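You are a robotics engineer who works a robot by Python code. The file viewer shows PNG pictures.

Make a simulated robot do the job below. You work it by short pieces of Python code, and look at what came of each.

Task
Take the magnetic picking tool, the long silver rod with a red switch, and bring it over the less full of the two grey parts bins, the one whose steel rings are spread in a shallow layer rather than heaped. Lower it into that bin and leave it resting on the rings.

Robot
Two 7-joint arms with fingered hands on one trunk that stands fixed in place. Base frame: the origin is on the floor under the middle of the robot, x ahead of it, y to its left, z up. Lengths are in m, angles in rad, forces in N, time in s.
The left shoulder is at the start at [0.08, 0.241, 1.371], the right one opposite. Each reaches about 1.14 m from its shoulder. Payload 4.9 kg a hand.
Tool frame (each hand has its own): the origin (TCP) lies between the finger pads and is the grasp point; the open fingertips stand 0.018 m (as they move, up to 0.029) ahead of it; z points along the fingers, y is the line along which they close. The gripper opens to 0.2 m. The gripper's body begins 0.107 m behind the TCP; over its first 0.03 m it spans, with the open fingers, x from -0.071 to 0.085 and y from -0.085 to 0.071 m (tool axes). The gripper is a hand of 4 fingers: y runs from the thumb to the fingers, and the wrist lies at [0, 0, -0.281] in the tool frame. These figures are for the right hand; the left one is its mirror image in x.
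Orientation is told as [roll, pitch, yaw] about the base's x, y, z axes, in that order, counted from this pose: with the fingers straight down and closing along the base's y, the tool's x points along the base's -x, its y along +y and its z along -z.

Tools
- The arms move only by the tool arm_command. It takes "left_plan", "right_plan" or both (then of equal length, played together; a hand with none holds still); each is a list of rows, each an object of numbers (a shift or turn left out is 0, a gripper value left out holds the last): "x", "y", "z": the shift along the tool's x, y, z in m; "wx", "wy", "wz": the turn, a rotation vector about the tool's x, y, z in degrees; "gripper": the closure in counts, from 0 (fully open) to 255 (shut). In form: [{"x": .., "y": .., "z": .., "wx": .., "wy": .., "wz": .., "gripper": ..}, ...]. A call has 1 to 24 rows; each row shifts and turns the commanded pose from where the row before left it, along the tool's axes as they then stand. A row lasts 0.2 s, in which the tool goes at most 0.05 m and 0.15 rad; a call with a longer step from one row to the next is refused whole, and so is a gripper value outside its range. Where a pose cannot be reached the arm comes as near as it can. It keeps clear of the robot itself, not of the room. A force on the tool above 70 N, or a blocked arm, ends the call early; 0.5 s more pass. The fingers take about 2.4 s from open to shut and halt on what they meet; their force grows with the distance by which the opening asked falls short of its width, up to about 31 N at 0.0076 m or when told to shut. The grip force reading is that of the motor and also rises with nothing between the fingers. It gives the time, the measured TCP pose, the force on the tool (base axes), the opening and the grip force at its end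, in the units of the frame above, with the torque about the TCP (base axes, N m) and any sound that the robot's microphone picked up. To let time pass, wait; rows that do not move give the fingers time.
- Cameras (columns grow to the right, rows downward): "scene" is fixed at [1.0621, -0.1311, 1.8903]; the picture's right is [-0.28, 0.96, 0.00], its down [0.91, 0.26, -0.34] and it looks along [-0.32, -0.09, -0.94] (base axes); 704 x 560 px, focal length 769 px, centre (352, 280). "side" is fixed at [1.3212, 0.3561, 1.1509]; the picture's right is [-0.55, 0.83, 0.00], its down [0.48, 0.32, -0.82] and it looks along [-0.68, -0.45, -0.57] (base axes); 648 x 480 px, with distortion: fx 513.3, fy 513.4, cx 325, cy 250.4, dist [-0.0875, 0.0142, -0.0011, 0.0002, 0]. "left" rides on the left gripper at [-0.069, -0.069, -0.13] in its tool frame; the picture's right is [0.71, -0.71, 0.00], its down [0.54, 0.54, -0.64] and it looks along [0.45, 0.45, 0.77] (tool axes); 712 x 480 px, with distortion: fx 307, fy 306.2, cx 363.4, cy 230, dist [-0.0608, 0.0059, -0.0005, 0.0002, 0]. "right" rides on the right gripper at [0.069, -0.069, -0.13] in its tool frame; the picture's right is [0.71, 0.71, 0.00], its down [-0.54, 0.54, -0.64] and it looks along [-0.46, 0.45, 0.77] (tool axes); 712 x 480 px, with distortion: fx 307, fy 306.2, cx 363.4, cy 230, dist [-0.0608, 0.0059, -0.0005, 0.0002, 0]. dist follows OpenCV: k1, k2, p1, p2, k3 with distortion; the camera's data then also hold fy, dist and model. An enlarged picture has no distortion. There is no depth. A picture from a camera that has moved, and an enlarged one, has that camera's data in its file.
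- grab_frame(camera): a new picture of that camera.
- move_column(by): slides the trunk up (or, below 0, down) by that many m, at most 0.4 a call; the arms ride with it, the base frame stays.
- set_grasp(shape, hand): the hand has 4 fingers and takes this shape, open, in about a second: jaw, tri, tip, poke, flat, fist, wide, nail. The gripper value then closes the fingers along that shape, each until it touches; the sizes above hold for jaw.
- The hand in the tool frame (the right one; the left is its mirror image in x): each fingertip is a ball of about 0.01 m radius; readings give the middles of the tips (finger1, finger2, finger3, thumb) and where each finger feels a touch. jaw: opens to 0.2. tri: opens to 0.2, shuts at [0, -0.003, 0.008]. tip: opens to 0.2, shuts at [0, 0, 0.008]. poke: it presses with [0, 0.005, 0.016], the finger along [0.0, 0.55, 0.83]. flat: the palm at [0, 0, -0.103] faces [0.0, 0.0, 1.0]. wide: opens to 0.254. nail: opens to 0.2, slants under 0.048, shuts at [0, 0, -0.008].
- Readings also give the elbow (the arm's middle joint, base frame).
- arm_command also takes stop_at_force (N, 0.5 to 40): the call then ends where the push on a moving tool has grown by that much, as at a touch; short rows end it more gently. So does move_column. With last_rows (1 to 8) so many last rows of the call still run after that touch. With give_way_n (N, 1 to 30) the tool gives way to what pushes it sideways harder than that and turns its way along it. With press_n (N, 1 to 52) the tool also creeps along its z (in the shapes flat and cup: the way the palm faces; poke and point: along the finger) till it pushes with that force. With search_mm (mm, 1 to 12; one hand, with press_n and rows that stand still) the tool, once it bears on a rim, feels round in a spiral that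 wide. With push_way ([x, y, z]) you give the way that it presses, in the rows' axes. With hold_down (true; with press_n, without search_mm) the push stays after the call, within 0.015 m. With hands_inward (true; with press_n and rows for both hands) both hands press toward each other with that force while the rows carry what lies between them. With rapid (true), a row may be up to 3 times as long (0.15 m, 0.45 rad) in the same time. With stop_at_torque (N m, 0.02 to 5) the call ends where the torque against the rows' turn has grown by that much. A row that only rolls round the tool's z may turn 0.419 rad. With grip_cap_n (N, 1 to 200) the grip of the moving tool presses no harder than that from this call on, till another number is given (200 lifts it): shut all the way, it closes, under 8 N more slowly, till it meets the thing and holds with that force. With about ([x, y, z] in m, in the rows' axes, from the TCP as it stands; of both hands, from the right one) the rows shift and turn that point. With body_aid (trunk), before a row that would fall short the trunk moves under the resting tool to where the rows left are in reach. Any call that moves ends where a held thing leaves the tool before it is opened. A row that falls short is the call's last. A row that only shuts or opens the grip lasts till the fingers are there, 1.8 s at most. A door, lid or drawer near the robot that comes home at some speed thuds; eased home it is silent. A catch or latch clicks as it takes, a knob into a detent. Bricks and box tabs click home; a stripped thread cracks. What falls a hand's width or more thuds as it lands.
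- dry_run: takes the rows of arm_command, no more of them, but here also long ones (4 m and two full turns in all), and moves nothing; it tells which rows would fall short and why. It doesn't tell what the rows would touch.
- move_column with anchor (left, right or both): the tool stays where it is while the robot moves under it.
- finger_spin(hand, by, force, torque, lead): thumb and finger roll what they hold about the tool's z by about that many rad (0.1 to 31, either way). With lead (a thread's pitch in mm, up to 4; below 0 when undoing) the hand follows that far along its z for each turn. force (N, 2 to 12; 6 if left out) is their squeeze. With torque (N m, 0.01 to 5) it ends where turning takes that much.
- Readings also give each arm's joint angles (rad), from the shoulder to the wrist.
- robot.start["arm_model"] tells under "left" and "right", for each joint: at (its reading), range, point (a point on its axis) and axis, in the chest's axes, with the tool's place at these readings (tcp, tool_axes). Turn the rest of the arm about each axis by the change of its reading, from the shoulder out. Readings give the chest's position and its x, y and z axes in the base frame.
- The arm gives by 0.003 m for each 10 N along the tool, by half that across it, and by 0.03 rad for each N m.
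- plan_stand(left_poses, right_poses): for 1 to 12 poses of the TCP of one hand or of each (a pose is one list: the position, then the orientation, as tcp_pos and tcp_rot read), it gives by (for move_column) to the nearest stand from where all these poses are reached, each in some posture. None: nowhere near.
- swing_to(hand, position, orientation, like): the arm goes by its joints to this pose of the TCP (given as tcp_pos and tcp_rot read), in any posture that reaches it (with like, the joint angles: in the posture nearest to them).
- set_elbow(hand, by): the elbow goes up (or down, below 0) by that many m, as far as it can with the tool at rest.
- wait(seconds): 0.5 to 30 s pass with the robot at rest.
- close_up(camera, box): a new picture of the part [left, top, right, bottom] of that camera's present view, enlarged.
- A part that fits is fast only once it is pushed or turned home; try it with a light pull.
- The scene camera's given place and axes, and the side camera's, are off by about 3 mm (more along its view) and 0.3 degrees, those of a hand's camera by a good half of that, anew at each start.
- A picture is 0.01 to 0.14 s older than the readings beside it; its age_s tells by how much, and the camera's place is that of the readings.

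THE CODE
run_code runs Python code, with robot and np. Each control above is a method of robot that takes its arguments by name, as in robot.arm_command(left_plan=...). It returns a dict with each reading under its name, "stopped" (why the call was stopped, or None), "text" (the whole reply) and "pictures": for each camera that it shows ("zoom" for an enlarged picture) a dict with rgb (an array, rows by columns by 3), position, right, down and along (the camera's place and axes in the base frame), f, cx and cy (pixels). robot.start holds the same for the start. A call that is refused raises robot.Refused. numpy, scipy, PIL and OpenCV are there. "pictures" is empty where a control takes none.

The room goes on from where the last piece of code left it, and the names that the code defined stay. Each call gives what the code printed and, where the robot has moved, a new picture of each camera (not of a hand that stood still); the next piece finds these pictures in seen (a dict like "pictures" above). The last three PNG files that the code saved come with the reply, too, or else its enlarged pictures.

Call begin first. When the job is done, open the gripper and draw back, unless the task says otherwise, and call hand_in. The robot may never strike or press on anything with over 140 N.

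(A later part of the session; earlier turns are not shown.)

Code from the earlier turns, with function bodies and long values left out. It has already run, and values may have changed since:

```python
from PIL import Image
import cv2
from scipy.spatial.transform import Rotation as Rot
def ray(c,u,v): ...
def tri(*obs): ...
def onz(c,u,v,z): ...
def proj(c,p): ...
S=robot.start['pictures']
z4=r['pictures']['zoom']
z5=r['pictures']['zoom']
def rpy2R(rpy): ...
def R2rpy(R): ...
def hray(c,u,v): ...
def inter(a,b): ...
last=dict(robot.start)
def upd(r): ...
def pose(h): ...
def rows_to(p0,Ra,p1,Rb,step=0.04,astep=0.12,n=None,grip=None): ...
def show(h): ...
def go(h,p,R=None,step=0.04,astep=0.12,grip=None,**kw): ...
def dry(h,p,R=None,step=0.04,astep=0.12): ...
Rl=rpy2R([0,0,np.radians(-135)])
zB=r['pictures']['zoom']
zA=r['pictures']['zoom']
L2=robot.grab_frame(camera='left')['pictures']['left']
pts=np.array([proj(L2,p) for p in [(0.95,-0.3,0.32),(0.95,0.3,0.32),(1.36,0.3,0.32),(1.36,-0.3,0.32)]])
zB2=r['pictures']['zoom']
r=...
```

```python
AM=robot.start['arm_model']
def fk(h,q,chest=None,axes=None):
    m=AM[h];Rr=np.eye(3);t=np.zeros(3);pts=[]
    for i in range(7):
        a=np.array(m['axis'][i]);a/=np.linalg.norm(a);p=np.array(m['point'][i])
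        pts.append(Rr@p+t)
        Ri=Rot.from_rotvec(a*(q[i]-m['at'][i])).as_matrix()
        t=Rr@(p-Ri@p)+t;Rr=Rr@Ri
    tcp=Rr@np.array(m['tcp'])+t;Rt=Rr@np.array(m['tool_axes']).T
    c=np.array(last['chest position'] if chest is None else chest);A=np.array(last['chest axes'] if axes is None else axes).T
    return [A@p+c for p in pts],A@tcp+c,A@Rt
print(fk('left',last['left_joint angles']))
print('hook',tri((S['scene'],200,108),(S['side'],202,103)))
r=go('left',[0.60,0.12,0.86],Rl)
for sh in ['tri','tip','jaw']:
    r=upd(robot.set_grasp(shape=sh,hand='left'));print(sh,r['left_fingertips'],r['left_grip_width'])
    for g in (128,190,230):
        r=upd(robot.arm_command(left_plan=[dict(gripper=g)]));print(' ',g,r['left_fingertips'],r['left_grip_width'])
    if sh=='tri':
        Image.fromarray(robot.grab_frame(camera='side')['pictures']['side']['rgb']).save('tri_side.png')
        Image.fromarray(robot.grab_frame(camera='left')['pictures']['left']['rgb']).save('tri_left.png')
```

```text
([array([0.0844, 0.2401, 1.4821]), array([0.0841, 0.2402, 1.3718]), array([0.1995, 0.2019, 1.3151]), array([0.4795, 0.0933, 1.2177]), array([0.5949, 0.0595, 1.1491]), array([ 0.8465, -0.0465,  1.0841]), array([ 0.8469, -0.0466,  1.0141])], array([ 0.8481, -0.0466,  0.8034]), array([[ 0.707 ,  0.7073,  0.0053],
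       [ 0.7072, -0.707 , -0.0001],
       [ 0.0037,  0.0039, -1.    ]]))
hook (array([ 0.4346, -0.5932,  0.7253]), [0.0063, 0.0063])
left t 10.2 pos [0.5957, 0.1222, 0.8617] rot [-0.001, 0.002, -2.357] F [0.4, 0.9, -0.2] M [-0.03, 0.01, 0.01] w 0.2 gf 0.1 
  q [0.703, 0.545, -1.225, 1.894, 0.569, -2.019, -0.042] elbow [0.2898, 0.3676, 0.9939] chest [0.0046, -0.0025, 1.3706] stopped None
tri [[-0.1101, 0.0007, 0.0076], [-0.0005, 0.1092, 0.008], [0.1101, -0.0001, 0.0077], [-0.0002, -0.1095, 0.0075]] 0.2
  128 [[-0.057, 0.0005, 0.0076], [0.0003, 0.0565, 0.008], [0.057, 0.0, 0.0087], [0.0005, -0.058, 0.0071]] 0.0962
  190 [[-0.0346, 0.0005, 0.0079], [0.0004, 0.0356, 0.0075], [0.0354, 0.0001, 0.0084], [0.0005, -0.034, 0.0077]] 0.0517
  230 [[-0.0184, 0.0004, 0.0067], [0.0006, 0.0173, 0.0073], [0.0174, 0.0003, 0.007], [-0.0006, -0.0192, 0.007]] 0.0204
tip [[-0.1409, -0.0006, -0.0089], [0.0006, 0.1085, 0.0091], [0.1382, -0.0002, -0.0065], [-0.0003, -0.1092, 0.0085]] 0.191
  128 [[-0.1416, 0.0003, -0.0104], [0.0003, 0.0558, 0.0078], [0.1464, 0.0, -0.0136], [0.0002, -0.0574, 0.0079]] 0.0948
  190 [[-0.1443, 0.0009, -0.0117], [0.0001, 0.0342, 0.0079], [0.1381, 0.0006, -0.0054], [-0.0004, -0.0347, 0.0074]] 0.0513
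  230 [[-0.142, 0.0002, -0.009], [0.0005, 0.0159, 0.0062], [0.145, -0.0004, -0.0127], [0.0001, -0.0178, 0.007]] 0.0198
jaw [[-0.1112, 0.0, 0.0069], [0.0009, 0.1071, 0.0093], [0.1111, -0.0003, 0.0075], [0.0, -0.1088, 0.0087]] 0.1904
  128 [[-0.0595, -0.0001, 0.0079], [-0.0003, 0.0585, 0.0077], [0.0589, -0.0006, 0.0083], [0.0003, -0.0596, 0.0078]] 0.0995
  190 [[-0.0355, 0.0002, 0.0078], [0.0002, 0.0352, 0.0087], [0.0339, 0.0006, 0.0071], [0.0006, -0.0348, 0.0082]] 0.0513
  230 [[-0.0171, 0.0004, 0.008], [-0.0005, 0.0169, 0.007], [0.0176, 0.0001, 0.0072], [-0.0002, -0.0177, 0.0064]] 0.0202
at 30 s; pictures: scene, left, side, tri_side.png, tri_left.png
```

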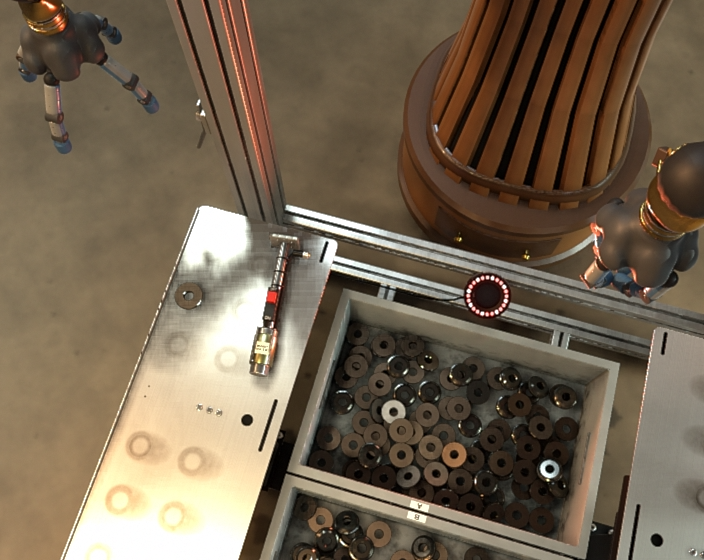

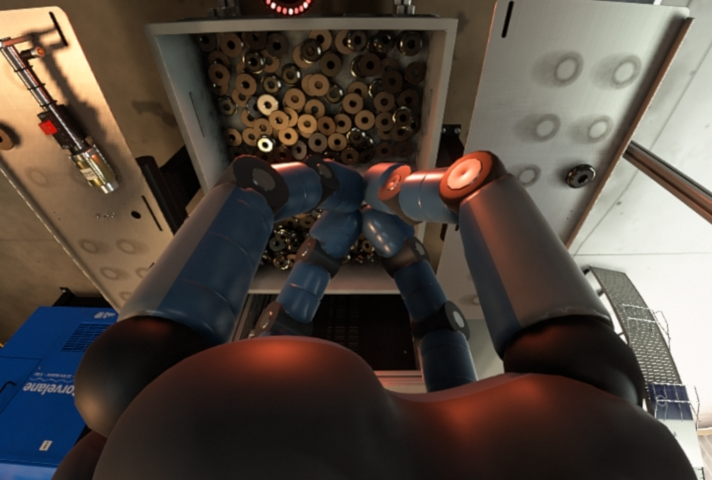

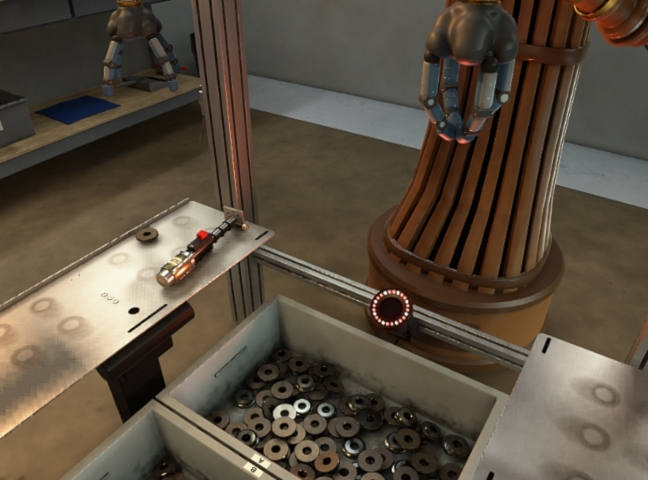

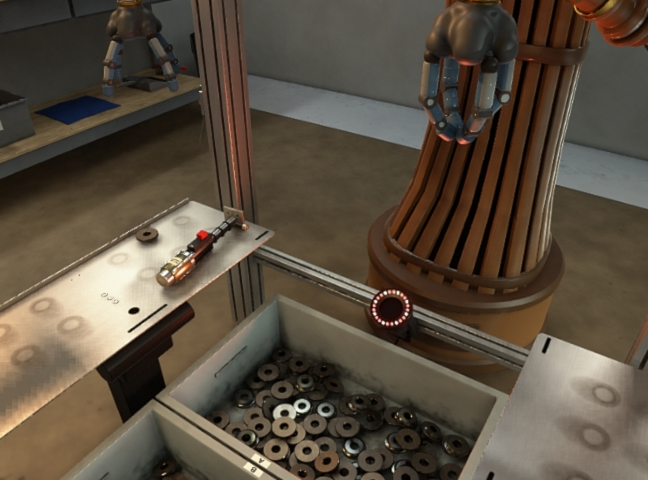

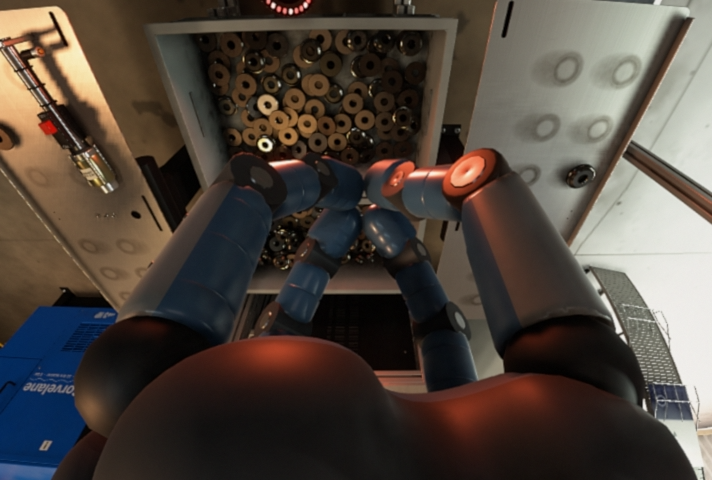

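```python
def postdist(p,sgn=-1):
    dx=max(0.39-p[0],0,p[0]-0.49);dy=max(0.475-sgn*p[1],0,sgn*p[1]-0.575);return np.hypot(dx,dy)
def clear(h):
    pts,tcp,R=fk(h,last[h+'_joint angles']);s=-1 if h=='right' else 1
    out=[]
    for a,b in [(pts[1],pts[3]),(pts[3],pts[5]),(pts[5],tcp)]:
        out.append(round(min(postdist(a+(b-a)*t,s) for t in np.linspace(0,1,20)),3))
    print('  axis clearance to post upper/fore/hand',out)
r=upd(robot.arm_command(right_plan=[dict(gripper=225)]))
clear('right')
Rr=rpy2R([0,0,0])
dry('right',[0.20,-0.72,0.68],Rr)
go('right',[0.34,-0.76,0.73],Rr,step=0.03);clear('right')
go('right',[0.20,-0.72,0.68],Rr,step=0.03);clear('right')
dry('right',[0.20,-0.42,0.64],rpy2R([0,0,0.5]))
```

```text
axis clearance to post upper/fore/hand [np.float64(0.22), np.float64(0.083), np.float64(0.189)]
every row is in reach
right fingertips at the last pose, as now bent (base frame): [[0.179, -0.72, 0.67], [0.201, -0.699, 0.67], [0.223, -0.72, 0.671], [0.201, -0.742, 0.671]]
right t 36.2 pos [0.3412, -0.7579, 0.7294] rot [0.001, -0.003, -0.001] F [0.7, -0.7, -0.3] M [0.0, 0.0, 0.0] w 0.024 gf 0.1 
  q [1.534, 0.326, -0.557, 1.524, 0.178, -1.798, -2.531] elbow [0.1113, -0.4149, 0.958] chest [0.0034, -0.0019, 1.3702] stopped None
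  axis clearance to post upper/fore/hand [np.float64(0.288), np.float64(0.145), np.float64(0.189)]
right t 37.8 pos [0.1991, -0.7208, 0.6795] rot [0.001, -0.001, -0.001] F [0.7, 0.2, -0.4] M [0.02, -0.02, 0.01] w 0.024 gf 0.0 
  q [1.604, 0.091, -0.293, 1.665, 0.03, -1.751, -2.876] elbow [0.0862, -0.3202, 0.9279] chest [0.0029, -0.0014, 1.3705] stopped None
  axis clearance to post upper/fore/hand [np.float64(0.338), np.float64(0.225), np.float64(0.242)]
right hand would fall short: row 6, 7, 8 (row 6: the arm would meet the robot's body; short by 0.033 m and 0.052 rad; another posture of the arm reaches the last pose; with body_aid the robot looks for a place from which the rows are in reach)
right fingertips at the last pose, as now bent (base frame): [[0.18, -0.432, 0.631], [0.189, -0.403, 0.631], [0.219, -0.411, 0.631], [0.21, -0.441, 0.631]]
at 38 s; pictures: scene, right, side
```

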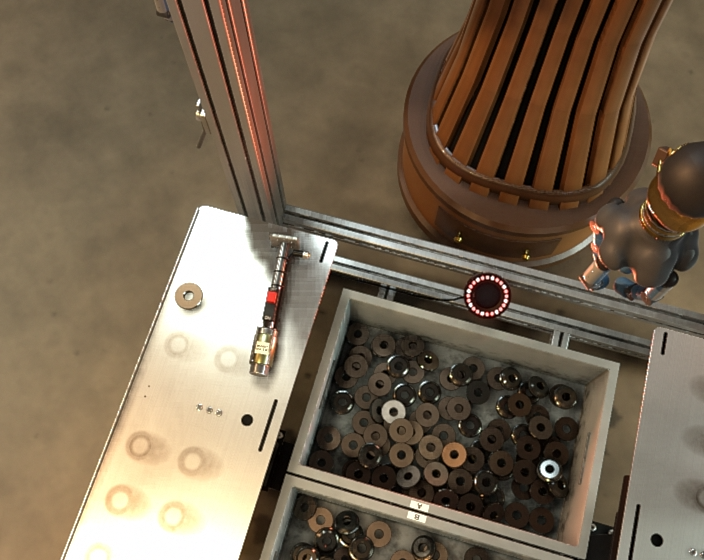

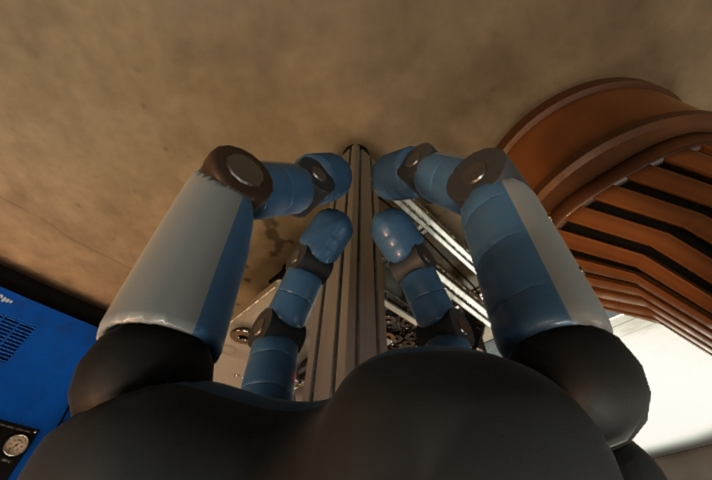

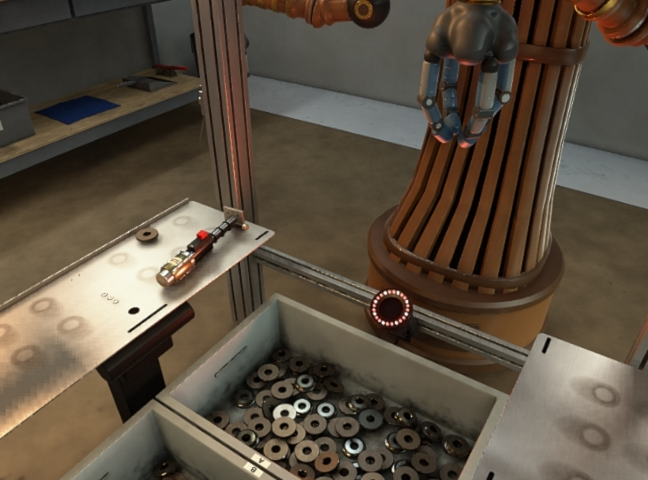

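```python
def overlay(c,segs,name,scale=1):
    im=cv2.resize(np.ascontiguousarray(c['rgb']),None,fx=scale,fy=scale)
    for a,b,col in segs:
        P=[np.array(a)+(np.array(b)-np.array(a))*t for t in np.linspace(0,1,30)]
        P=[p for p in P if (p-c['position'])@c['along']>0.15*np.linalg.norm(p-c['position'])+0.02]
        if len(P)<2: continue
        pts=np.array([proj(c,p)*scale for p in P]).round().astype(np.int32)
        cv2.polylines(im,[pts],False,col,1)
    return im
segs=[((x,y,0),(x,y,1.2),col) for (x,y,col) in [(0.395,-0.48,(255,0,0)),(0.475,-0.48,(0,255,0)),(0.475,-0.56,(0,128,255)),(0.395,-0.56,(255,255,0))]]
ims=[overlay(c,segs,'')[:480,:640] for c in (seen['scene'],seen['side'],seen['right'],S['right'])]
Image.fromarray(np.vstack([np.hstack(ims[:2]),np.hstack(ims[2:])])).save('post.png')
def drypath(h,wps):
    p0,Ra=pose(h);rows=[]
    for p,R in wps:
        rows+=rows_to(p0,Ra,p,R,0.05,0.15);p0,Ra=np.array(p),R
    print(len(rows),robot.dry_run(**{h+'_plan':rows[:24]})['text'].split('\n')[0])
for z in (0.5,0.6,0.7):
    for x in (0.2,0.25):
        print(x,z,end=' ');drypath('right',[([x,-0.62,z],rpy2R([0,0,0.6])),([x,-0.45,z],rpy2R([0,0,1.0])),([0.35,-0.30,z],rpy2R([0,0,1.2]))])
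```

```text
0.2 0.5 14 right hand would fall short: row 2, 3, 4, 5, 6, 7, 8 (row 2: joint 1, 7 at its end (1 is at the shoulder); short by 0.03 m and 0.087 rad; another posture of the arm reaches the last pose; with body_aid the robot looks for a place from which the rows are in reach)
0.25 0.5 13 right hand would fall short: row 2, 3, 4, 5, 6, 7, 8, 9 (row 2: joint 1, 7 at its end (1 is at the shoulder); short by 0.018 m and 0.052 rad; another posture of the arm reaches the last pose; with body_aid the robot looks for a place from which the rows are in reach)
0.2 0.6 14 right hand would fall short: row 2, 3, 4, 5, 6, 7, 8, 9 (row 2: joint 1, 7 at its end (1 is at the shoulder); short by 0.018 m and 0.087 rad; another posture of the arm reaches the last pose; with body_aid the robot looks for a place from which the rows are in reach)
0.25 0.6 13 right hand would fall short: row 2, 3, 4, 5, 6, 7, 8, 9 (row 2: joint 7 at its end (1 is at the shoulder); short by 0.015 m and 0.07 rad; another posture of the arm reaches the last pose; with body_aid the robot looks for a place from which the rows are in reach)
0.2 0.7 14 right hand would fall short: row 2, 3, 4, 5, 6, 7, 8, 9 (row 2: joint 1, 7 at its end (1 is at the shoulder); short by 0.016 m and 0.087 rad; another posture of the arm reaches the last pose; with body_aid the robot looks for a place from which the rows are in reach)
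0.25 0.7 13 right hand would fall short: row 2, 3, 4, 5, 6, 7, 8, 9 (row 2: joint 1, 7 at its end (1 is at the shoulder); short by 0.01 m and 0.052 rad; another posture of the arm reaches the last pose; with body_aid the robot looks for a place from which the rows are in reach)
at 38 s; pictures: scene, side, post.png
```

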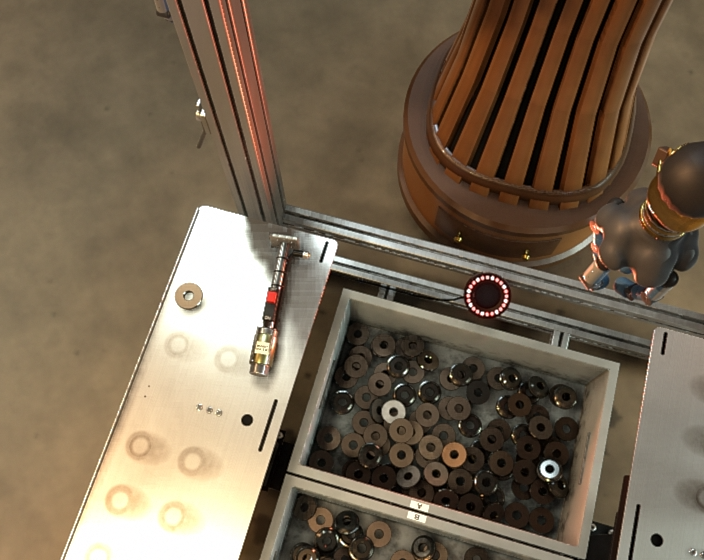

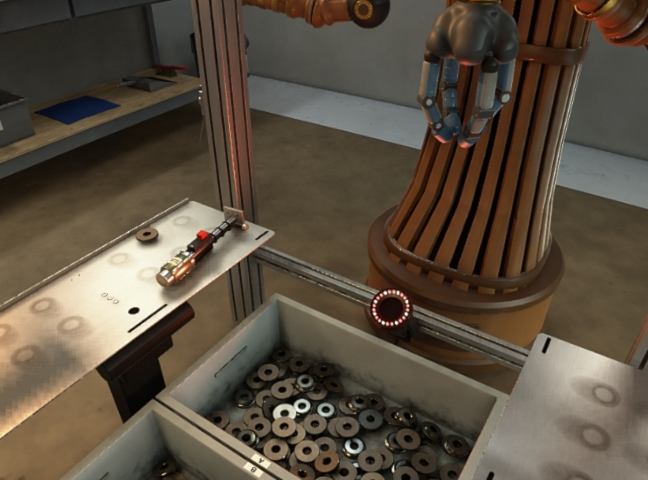

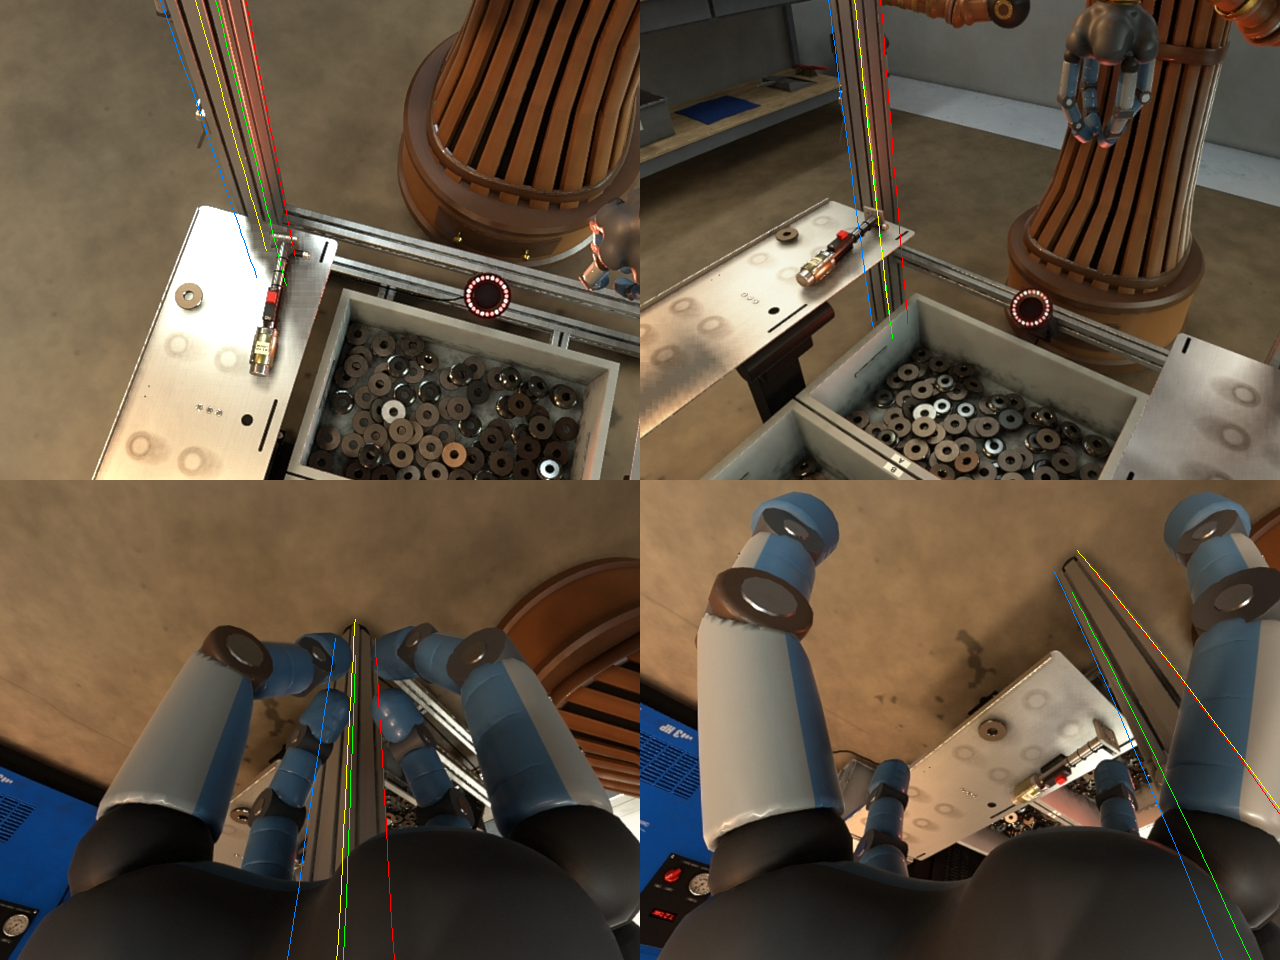

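```python
def postdist(p,sgn=-1):
    dx=max(0.393-p[0],0,p[0]-0.465);dy=max(0.478-sgn*p[1],0,sgn*p[1]-0.552);return float(np.hypot(dx,dy))
for z in (0.5,0.6,0.7):
    for x in (0.2,0.26):
        print(x,z,end=' ');drypath('right',[([x,-0.62,z],rpy2R([0,0,-0.5])),([x,-0.45,z],rpy2R([0,0,-0.6])),([0.35,-0.30,z],rpy2R([0,0,-0.66]))])
```

```text
0.2 0.5 14 every row is in reach
0.26 0.5 13 every row is in reach
0.2 0.6 13 every row is in reach
0.26 0.6 12 every row is in reach
0.2 0.7 13 every row is in reach
0.26 0.7 12 every row is in reach
at 38 s; pictures: scene, side
```

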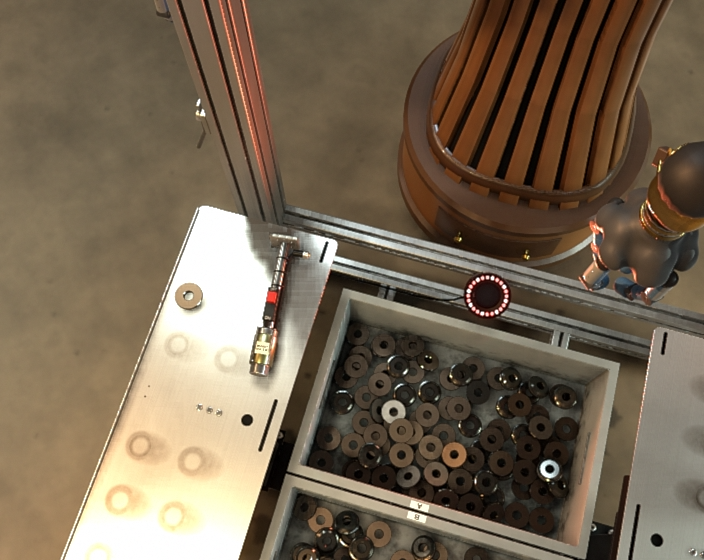

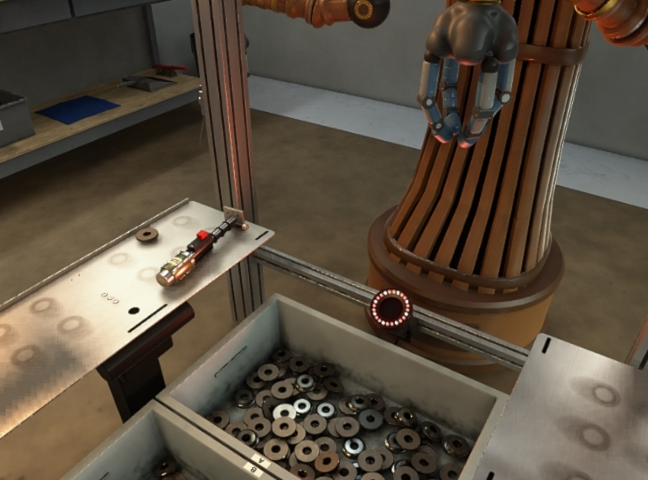

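```python
for p,yw in [([0.21,-0.62,0.66],-0.5),([0.22,-0.53,0.66],-0.55),([0.23,-0.44,0.66],-0.6),([0.29,-0.35,0.66],-0.66),([0.37,-0.28,0.67],-0.66)]:
    r=go('right',p,rpy2R([0,0,yw]),step=0.025);clear('right')
    if r['stopped'] or np.linalg.norm(pose('right')[0]-p)>0.015: break
```

```text
right t 39.4 pos [0.2103, -0.6208, 0.6595] rot [-0.006, -0.001, -0.502] F [0.6, 0.3, -0.4] M [0.0, -0.03, -0.01] w 0.024 gf 0.1 
  q [1.564, -0.134, -0.283, 1.847, -0.04, -1.71, -2.36] elbow [0.0902, -0.2204, 0.9214] chest [0.0032, -0.0019, 1.3701] stopped None
  axis clearance to post upper/fore/hand [0.393, 0.196, 0.196]
right t 41.5 pos [0.2187, -0.53, 0.6606] rot [0.005, -0.001, -0.544] F [0.5, -0.3, 0.4] M [-0.02, 0.02, 0.04] w 0.024 gf 0.1 
  q [1.545, -0.325, -0.3, 2.002, -0.091, -1.691, -2.297] elbow [0.0892, -0.1359, 0.9352] chest [0.0036, -0.0008, 1.3707] stopped None
  axis clearance to post upper/fore/hand [0.394, 0.177, 0.176]
right t 42.9 pos [0.231, -0.4399, 0.6599] rot [-0.006, 0.005, -0.602] F [-1.2, -0.1, -0.2] M [-0.01, 0.03, 0.02] w 0.024 gf 0.1 
  q [1.52, -0.522, -0.342, 2.115, -0.173, -1.618, -2.199] elbow [0.083, -0.0521, 0.9624] chest [0.0036, -0.0004, 1.3706] stopped None
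  axis clearance to post upper/fore/hand [0.394, 0.168, 0.168]
right t 44.5 pos [0.2903, -0.349, 0.6604] rot [-0.001, 0.0, -0.656] F [-1.0, -0.2, -0.5] M [-0.01, 0.01, -0.01] w 0.024 gf 0.1 
  q [1.48, -0.66, -0.496, 2.136, -0.293, -1.536, -1.979] elbow [0.076, 0.0063, 0.9956] chest [0.0036, 0.0005, 1.3693] stopped None
  axis clearance to post upper/fore/hand [0.394, 0.169, 0.167]
right t 46.1 pos [0.3689, -0.2819, 0.67] rot [0.004, -0.002, -0.665] F [0.2, 0.5, -0.2] M [0.02, 0.0, -0.03] w 0.024 gf 0.0 
  q [1.506, -0.696, -0.733, 2.08, -0.438, -1.524, -1.787] elbow [0.0917, 0.0242, 1.0058] chest [0.0039, 0.0008, 1.3688] stopped None
  axis clearance to post upper/fore/hand [0.394, 0.2, 0.199]
at 46 s; pictures: scene, right, side
```

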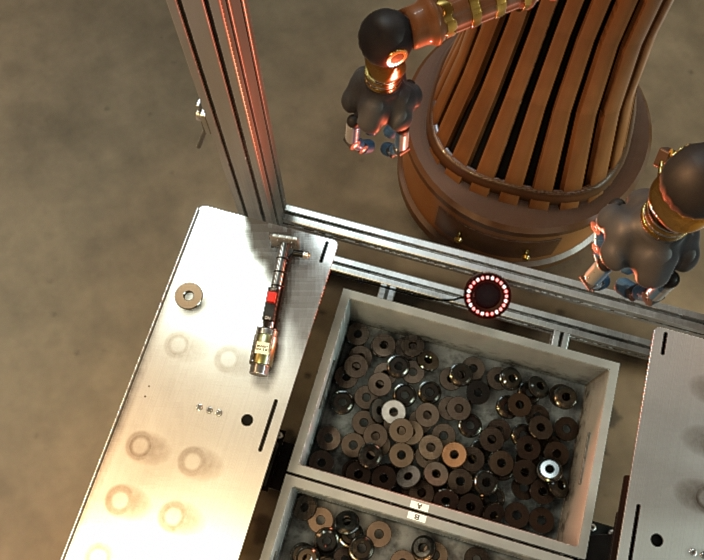

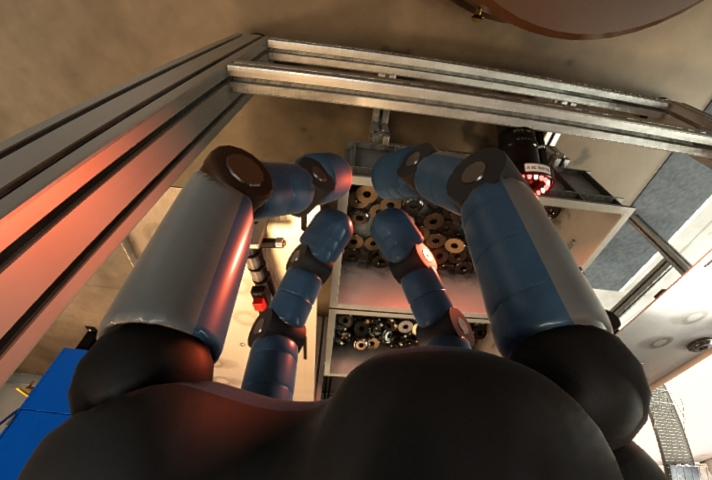

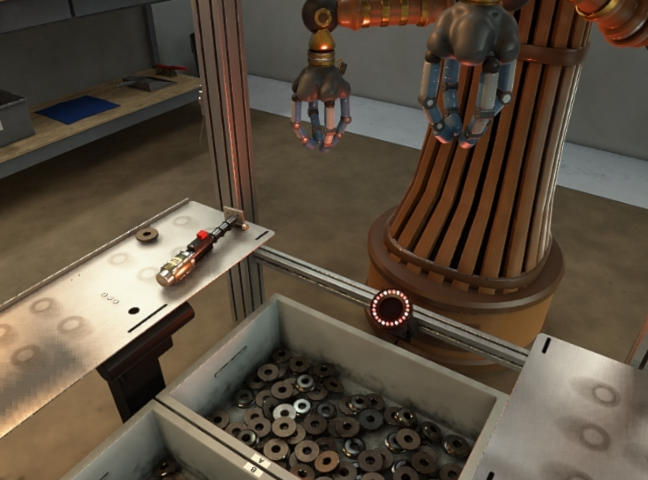

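```python
Rpark=Rot.from_euler('y',-0.8).as_matrix()@Rl
dry('left',[0.80,0.27,1.02],Rpark)
r=go('left',[0.80,0.27,1.02],Rpark,step=0.03,astep=0.09);clear('left')
Rg=rpy2R([0,0,np.radians(-38)])
dry('right',[0.62,-0.28,0.76],Rg)
r=go('right',[0.62,-0.28,0.76],Rg,step=0.03);clear('right')
```

```text
every row is in reach
left fingertips at the last pose, as now bent (base frame): [[0.795, 0.255, 1.005], [0.814, 0.254, 1.025], [0.814, 0.283, 1.025], [0.794, 0.283, 1.004]]
t: 49.2
left_tcp_pos: [0.7888, 0.2621, 1.0228]
left_tcp_rot: [0.637, 0.524, -2.192]
left_wrist_force: [-0.6, 1.1, 0.6]
left_moment: [-0.04, 0.01, -0.03]
left_grip_width: 0.0203
left_gripper_force: 0.0
left_shape: jaw
left_fingertips: [[-0.0193, -0.0006, 0.0082], [0.0004, 0.02, 0.0076], [0.0203, -0.0003, 0.0078], [0.0002, -0.0207, 0.0085]]
left_joint angles: [1.023, 0.752, -1.326, 2.005, 0.377, -1.384, -0.18]
left_elbow: [0.2757, 0.4876, 1.0531]
right_tcp_pos: [0.3682, -0.2833, 0.6711]
right_tcp_rot: [0.007, -0.005, -0.667]
right_wrist_force: [-0.6, -0.1, 0.1]
right_moment: [0.05, 0.0, -0.03]
right_grip_width: 0.024
right_gripper_force: 0.2
right_shape: jaw
right_fingertips: [[0.0228, -0.0001, 0.0076], [-0.0005, 0.0213, 0.0083], [-0.0223, -0.0002, 0.0074], [0.0007, -0.0218, 0.0084]]
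right_joint angles: [1.51, -0.689, -0.737, 2.07, -0.436, -1.524, -1.78]
right_elbow: [0.0918, 0.0225, 1.0044]
left joints allow a turn about the tool's z of: [4.538, -3.665]
the left forearm leant on something, up to 77 N
trunk travel left (down, up): [-0.388, 0.452]
chest position: [-0.0005, -0.0027, 1.3721]
chest axes: [[1.0, 0.0029, 0.0005], [-0.0029, 1.0, 0.0028], [-0.0005, -0.0028, 1.0]]
hardest press of base, trunk or arm so far: 69 N
stops so far: 1
stopped in row 10 (left hand): the arm was blocked (forearm on something outside); the commanded pose is now the measured one
left t 49.2 pos [0.7888, 0.2621, 1.0228] rot [0.637, 0.524, -2.192] F [-0.6, 1.1, 0.6] M [-0.04, 0.01, -0.03] w 0.0203 gf 0.0 
  q [1.023, 0.752, -1.326, 2.005, 0.377, -1.384, -0.18] elbow [0.2757, 0.4876, 1.0531] chest [-0.0005, -0.0027, 1.3721] stopped stopped in row 10 (left hand): the arm was blocked (forearm on something outside); the commanded pose is now the measured one
  axis clearance to post upper/fore/hand [0.12, 0.06, 0.239]
right hand would fall short: row 5, 6, 7 (row 5: joint 1 at its end (1 is at the shoulder); short by 0.012 m and 0.0 rad; another posture of the arm reaches the last pose; with body_aid the robot looks for a place from which the rows are in reach)
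right fingertips at the last pose, as now bent (base frame): [[0.604, -0.265, 0.751], [0.634, -0.262, 0.751], [0.639, -0.292, 0.751], [0.608, -0.296, 0.751]]
t: 50.8
left_tcp_pos: [0.7926, 0.2554, 1.0178]
left_tcp_rot: [0.624, 0.523, -2.203]
left_wrist_force: [0.5, -0.6, 0.3]
left_moment: [-0.02, -0.01, 0.03]
left_grip_width: 0.0203
left_gripper_force: 0.0
left_shape: jaw
left_fingertips: [[-0.0193, -0.0006, 0.0082], [0.0004, 0.02, 0.0076], [0.0203, -0.0003, 0.0078], [0.0002, -0.0207, 0.0085]]
left_joint angles: [0.981, 0.703, -1.271, 2.007, 0.344, -1.422, -0.225]
left_elbow: [0.2789, 0.4673, 1.0376]
right_tcp_pos: [0.3732, -0.2824, 0.6726]
right_tcp_rot: [0.004, -0.003, -0.665]
right_wrist_force: [-0.1, 0.0, 0.7]
right_moment: [0.01, -0.02, 0.01]
right_grip_width: 0.024
right_gripper_force: 0.1
right_shape: jaw
right_fingertips: [[0.0228, -0.0001, 0.0076], [-0.0005, 0.0213, 0.0083], [-0.0223, -0.0002, 0.0074], [0.0007, -0.0218, 0.0084]]
right_joint angles: [1.497, -0.681, -0.74, 2.075, -0.431, -1.536, -1.772]
right_elbow: [0.086, 0.0204, 1.0039]
right joints allow a turn about the tool's z of: [5.061, -0.873]
the left forearm leant on something, up to 49 N
trunk travel left (down, up): [-0.389, 0.451]
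chest position: [0.0046, 0.0014, 1.3716]
chest axes: [[1.0, 0.0001, -0.003], [-0.0001, 1.0, -0.001], [0.003, 0.001, 1.0]]
hardest press of base, trunk or arm so far: 69 N
stops so far: 2
stopped in row 2 (left hand): the arm was blocked (forearm on something outside); the commanded pose is now the measured one
right t 50.8 pos [0.3732, -0.2824, 0.6726] rot [0.004, -0.003, -0.665] F [-0.1, 0.0, 0.7] M [0.01, -0.02, 0.01] w 0.024 gf 0.1 
  q [1.497, -0.681, -0.74, 2.075, -0.431, -1.536, -1.772] elbow [0.086, 0.0204, 1.0039] chest [0.0046, 0.0014, 1.3716] stopped stopped in row 2 (left hand): the arm was blocked (forearm on something outside); the commanded pose is now the measured one
  axis clearance to post upper/fore/hand [0.394, 0.199, 0.199]
at 51 s; hardest press of base, trunk or arm so far: 69 N; pictures: scene, right, left, side
```

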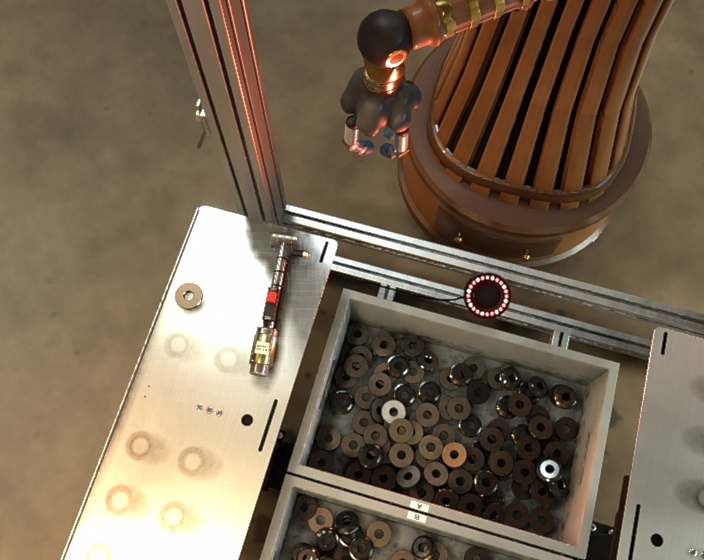

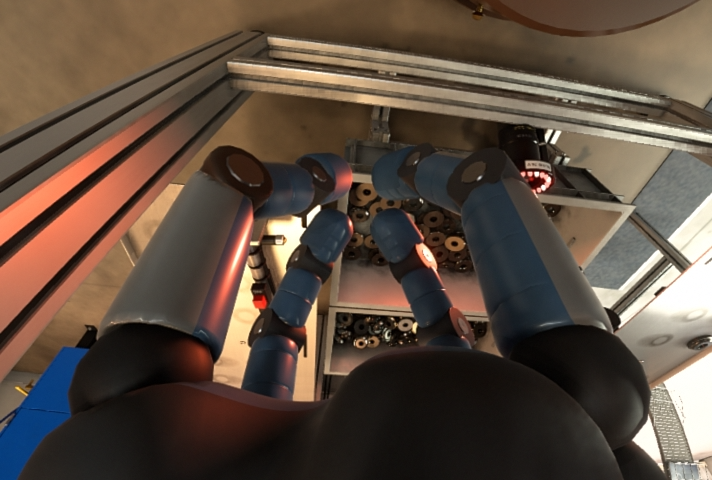

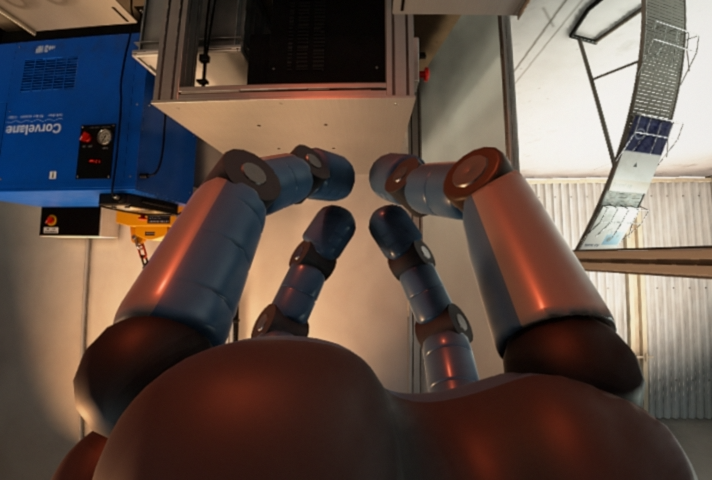

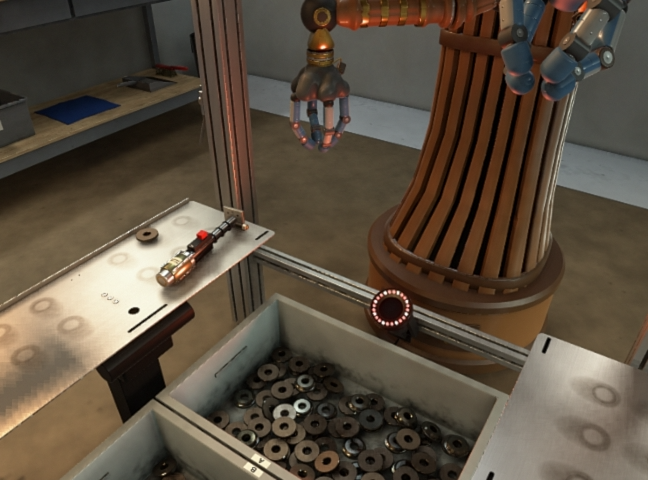

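```python
clear('left')
pts,tcp,R=fk('left',last['left_joint angles'])
s,e,w=pts[1],pts[3],pts[5];a=(w-s)/np.linalg.norm(w-s)
for d in (-40,-30,-20,-10,0,10):
    print(d,s+Rot.from_rotvec(a*np.radians(d)).apply(e-s))
r=upd(robot.set_elbow(hand='left',by=-0.05));print(r['text']);clear('left')
```

```text
axis clearance to post upper/fore/hand [0.113, 0.07, 0.249]
-40 [0.2645 0.2516 0.9608]
-30 [0.264  0.3105 0.9658]
-20 [0.2665 0.3678 0.9804]
-10 [0.2719 0.4216 1.0043]
0 [0.2801 0.4703 1.0368]
10 [0.2908 0.5126 1.0768]
t: 52.0
left_tcp_pos: [0.7936, 0.2562, 1.0184]
left_tcp_rot: [0.624, 0.521, -2.204]
left_wrist_force: [-0.2, 1.2, 0.1]
left_moment: [-0.02, 0.01, -0.03]
left_grip_width: 0.0203
left_gripper_force: 0.0
left_shape: jaw
left_fingertips: [[-0.0193, -0.0006, 0.0082], [0.0004, 0.02, 0.0076], [0.0203, -0.0003, 0.0078], [0.0002, -0.0207, 0.0085]]
left_joint angles: [0.827, 0.515, -0.991, 2.005, 0.246, -1.487, -0.44]
left_elbow: [0.2684, 0.3932, 0.9935]
right_tcp_pos: [0.3732, -0.2807, 0.6723]
right_tcp_rot: [0.004, -0.003, -0.665]
right_wrist_force: [0.8, 0.0, -0.2]
right_moment: [0.05, 0.04, -0.02]
right_grip_width: 0.024
right_gripper_force: 0.0
right_shape: jaw
right_fingertips: [[0.0228, -0.0001, 0.0076], [-0.0005, 0.0213, 0.0083], [-0.0223, -0.0002, 0.0074], [0.0007, -0.0218, 0.0084]]
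right_joint angles: [1.496, -0.682, -0.74, 2.073, -0.433, -1.532, -1.77]
right_elbow: [0.0885, 0.0185, 1.0038]
trunk travel left (down, up): [-0.389, 0.451]
chest position: [0.0037, 0.0011, 1.3712]
chest axes: [[1.0, 0.0001, -0.003], [-0.0001, 1.0, -0.0009], [0.003, 0.0009, 1.0]]
hardest press of base, trunk or arm so far: 69 N
stops so far: 2
  axis clearance to post upper/fore/hand [0.149, 0.123, 0.248]
at 52 s; hardest press of base, trunk or arm so far: 69 N; pictures: scene, side
```

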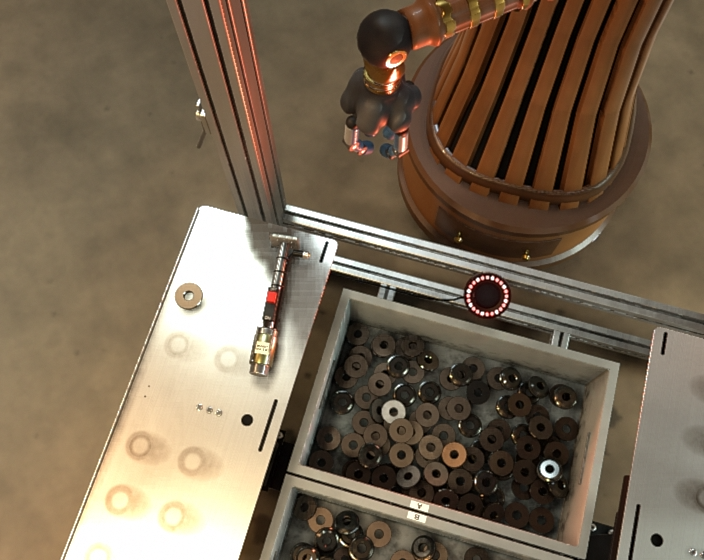

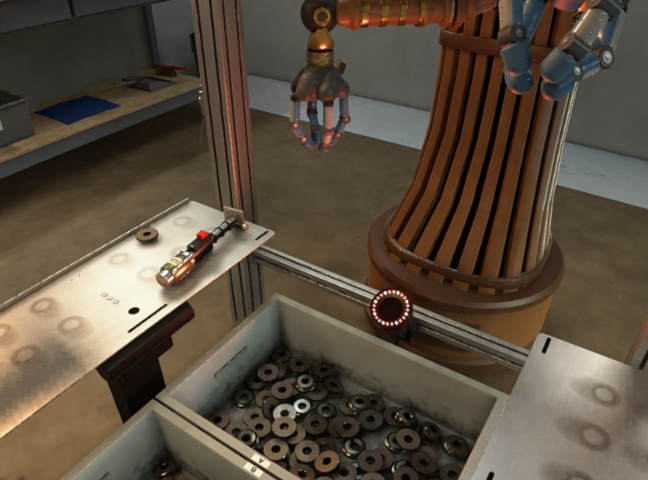

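```python
r=upd(robot.set_elbow(hand='left',by=-0.028));show('left');clear('left')
def go(h,p,R=None,step=0.03,astep=0.10,grip=None,**kw):
    p0,Ra=pose(h)
    if R is None:R=Ra
    rows=rows_to(p0,Ra,p,R,step,astep,grip=grip)
    for i in range(0,len(rows),24):
        r=upd(robot.arm_command(**{h+'_plan':rows[i:i+24]},**kw))
        if r['stopped'] or 'leant' in r['text']:
            print(r['text'])
            if 'stop_at_force' not in kw: raise RuntimeError('stopped')
            break
    show(h);return r
def swivel(h):
    pts,tcp,R=fk(h,last[h+'_joint angles'])
    s,e,w=pts[1],pts[3],pts[5];a=(w-s)/np.linalg.norm(w-s)
    for d in (-60,-45,-30,-15,0,15,30,45,60): print(d,s+Rot.from_rotvec(a*np.radians(d)).apply(e-s))
go('right',[0.47,-0.28,0.68],Rg);clear('right');swivel('right')
```

```text
left t 53.2 pos [0.7921, 0.2548, 1.0178] rot [0.624, 0.523, -2.203] F [-0.2, 0.1, 0.3] M [-0.03, -0.05, 0.0] w 0.0203 gf 0.3 
  q [0.557, 0.387, -0.625, 2.007, 0.152, -1.522, -0.62] elbow [0.2655, 0.3238, 0.9677] chest [0.0037, 0.0009, 1.3711] stopped None
  axis clearance to post upper/fore/hand [0.198, 0.172, 0.248]
right t 54.5 pos [0.4699, -0.2832, 0.6798] rot [0.001, -0.001, -0.667] F [-0.7, -0.1, 0.1] M [0.04, -0.06, -0.01] w 0.024 gf 0.1 
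  q [1.6, -0.487, -1.059, 1.915, -0.419, -1.649, -1.538] elbow [0.1234, -0.0498, 0.9653] chest [0.0049, 0.0018, 1.3708] stopped None
  axis clearance to post upper/fore/hand [0.394, 0.2, 0.199]
-60 [ 0.0627 -0.3674  0.9424]
-45 [ 0.0542 -0.2841  0.9258]
-30 [ 0.0619 -0.1992  0.9243]
-15 [ 0.0854 -0.1183  0.9381]
0 [ 0.123  -0.047   0.9662]
15 [0.1722 0.0098 1.0067]
30 [0.2295 0.0483 1.0568]
45 [0.2911 0.0658 1.1131]
60 [0.3529 0.0612 1.1719]
at 54 s; hardest press of base, trunk or arm so far: 69 N; pictures: scene, right, side
```

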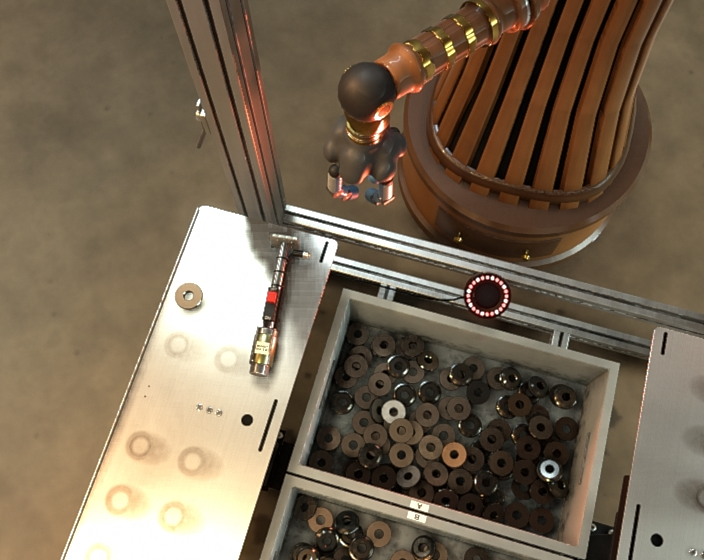

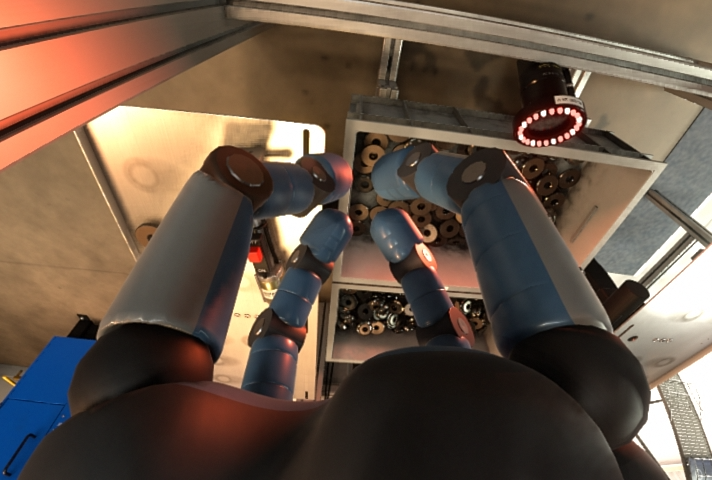

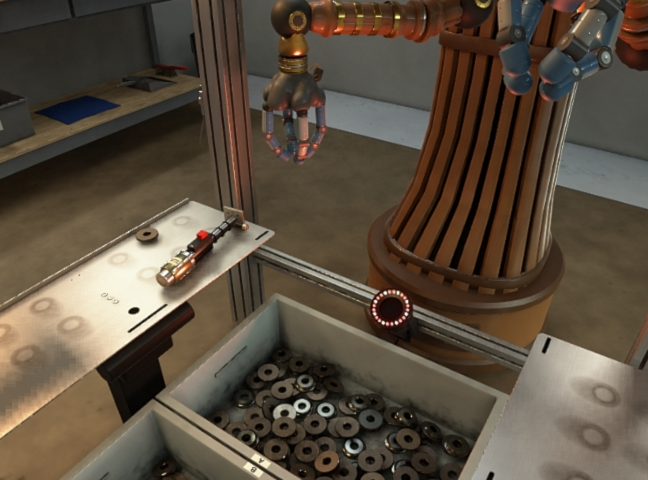

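```python
r=upd(robot.set_elbow(hand='right',by=-0.04));print(r['text'].split('right_joint')[1]);show('right');clear('right')
dry('right',[0.62,-0.28,0.72],Rg)
for p in ([0.52,-0.28,0.69],[0.57,-0.28,0.70]):
    go('right',p,Rg);clear('right')
swivel('right')
```

```text
angles: [1.124, -0.244, -0.841, 1.915, -0.183, -1.742, -1.236]
right_elbow: [0.0728, -0.1555, 0.933]
trunk travel left (down, up): [-0.389, 0.451]
chest position: [0.0038, 0.0005, 1.3698]
chest axes: [[1.0, 0.0, -0.0031], [0.0, 1.0, -0.0003], [0.0031, 0.0003, 1.0]]
hardest press of base, trunk or arm so far: 69 N
stops so far: 2
right t 56.2 pos [0.47, -0.2831, 0.6803] rot [0.001, -0.002, -0.667] F [0.1, 0.4, 0.6] M [0.05, -0.01, -0.03] w 0.024 gf 0.1 
  q [1.124, -0.244, -0.841, 1.915, -0.183, -1.742, -1.236] elbow [0.0728, -0.1555, 0.933] chest [0.0038, 0.0005, 1.3698] stopped None
  axis clearance to post upper/fore/hand [0.394, 0.199, 0.198]
every row is in reach
right fingertips at the last pose, as now bent (base frame): [[0.603, -0.265, 0.712], [0.633, -0.262, 0.712], [0.638, -0.292, 0.712], [0.607, -0.296, 0.712]]
right t 57.0 pos [0.5186, -0.2785, 0.6893] rot [-0.005, 0.007, -0.659] F [-0.2, 0.4, -0.1] M [0.02, 0.0, 0.01] w 0.024 gf 0.0 
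  q [1.112, -0.056, -0.984, 1.822, -0.049, -1.796, -1.052] elbow [0.1087, -0.2262, 0.9246] chest [0.0048, -0.0008, 1.371] stopped None
  axis clearance to post upper/fore/hand [0.38, 0.206, 0.207]
right t 57.9 pos [0.5715, -0.2793, 0.7013] rot [0.0, -0.004, -0.669] F [-0.6, 0.4, -0.5] M [0.0, -0.02, 0.02] w 0.024 gf 0.0 
  q [1.007, 0.145, -1.033, 1.723, 0.126, -1.791, -0.852] elbow [0.1556, -0.2958, 0.9313] chest [0.0051, -0.0008, 1.371] stopped None
  axis clearance to post upper/fore/hand [0.3, 0.194, 0.225]
-60 [ 0.2559 -0.5328  1.08  ]
-45 [ 0.2163 -0.4926  1.0262]
-30 [ 0.1853 -0.4366  0.9818]
-15 [ 0.1651 -0.3685  0.9497]
0 [ 0.1571 -0.293   0.9321]
15 [ 0.1619 -0.2152  0.9302]
30 [ 0.179  -0.1405  0.9441]
45 [ 0.2073 -0.0738  0.973 ]
60 [ 0.245  -0.0199  1.0148]
at 58 s; hardest press of base, trunk or arm so far: 69 N; pictures: scene, right, side
```

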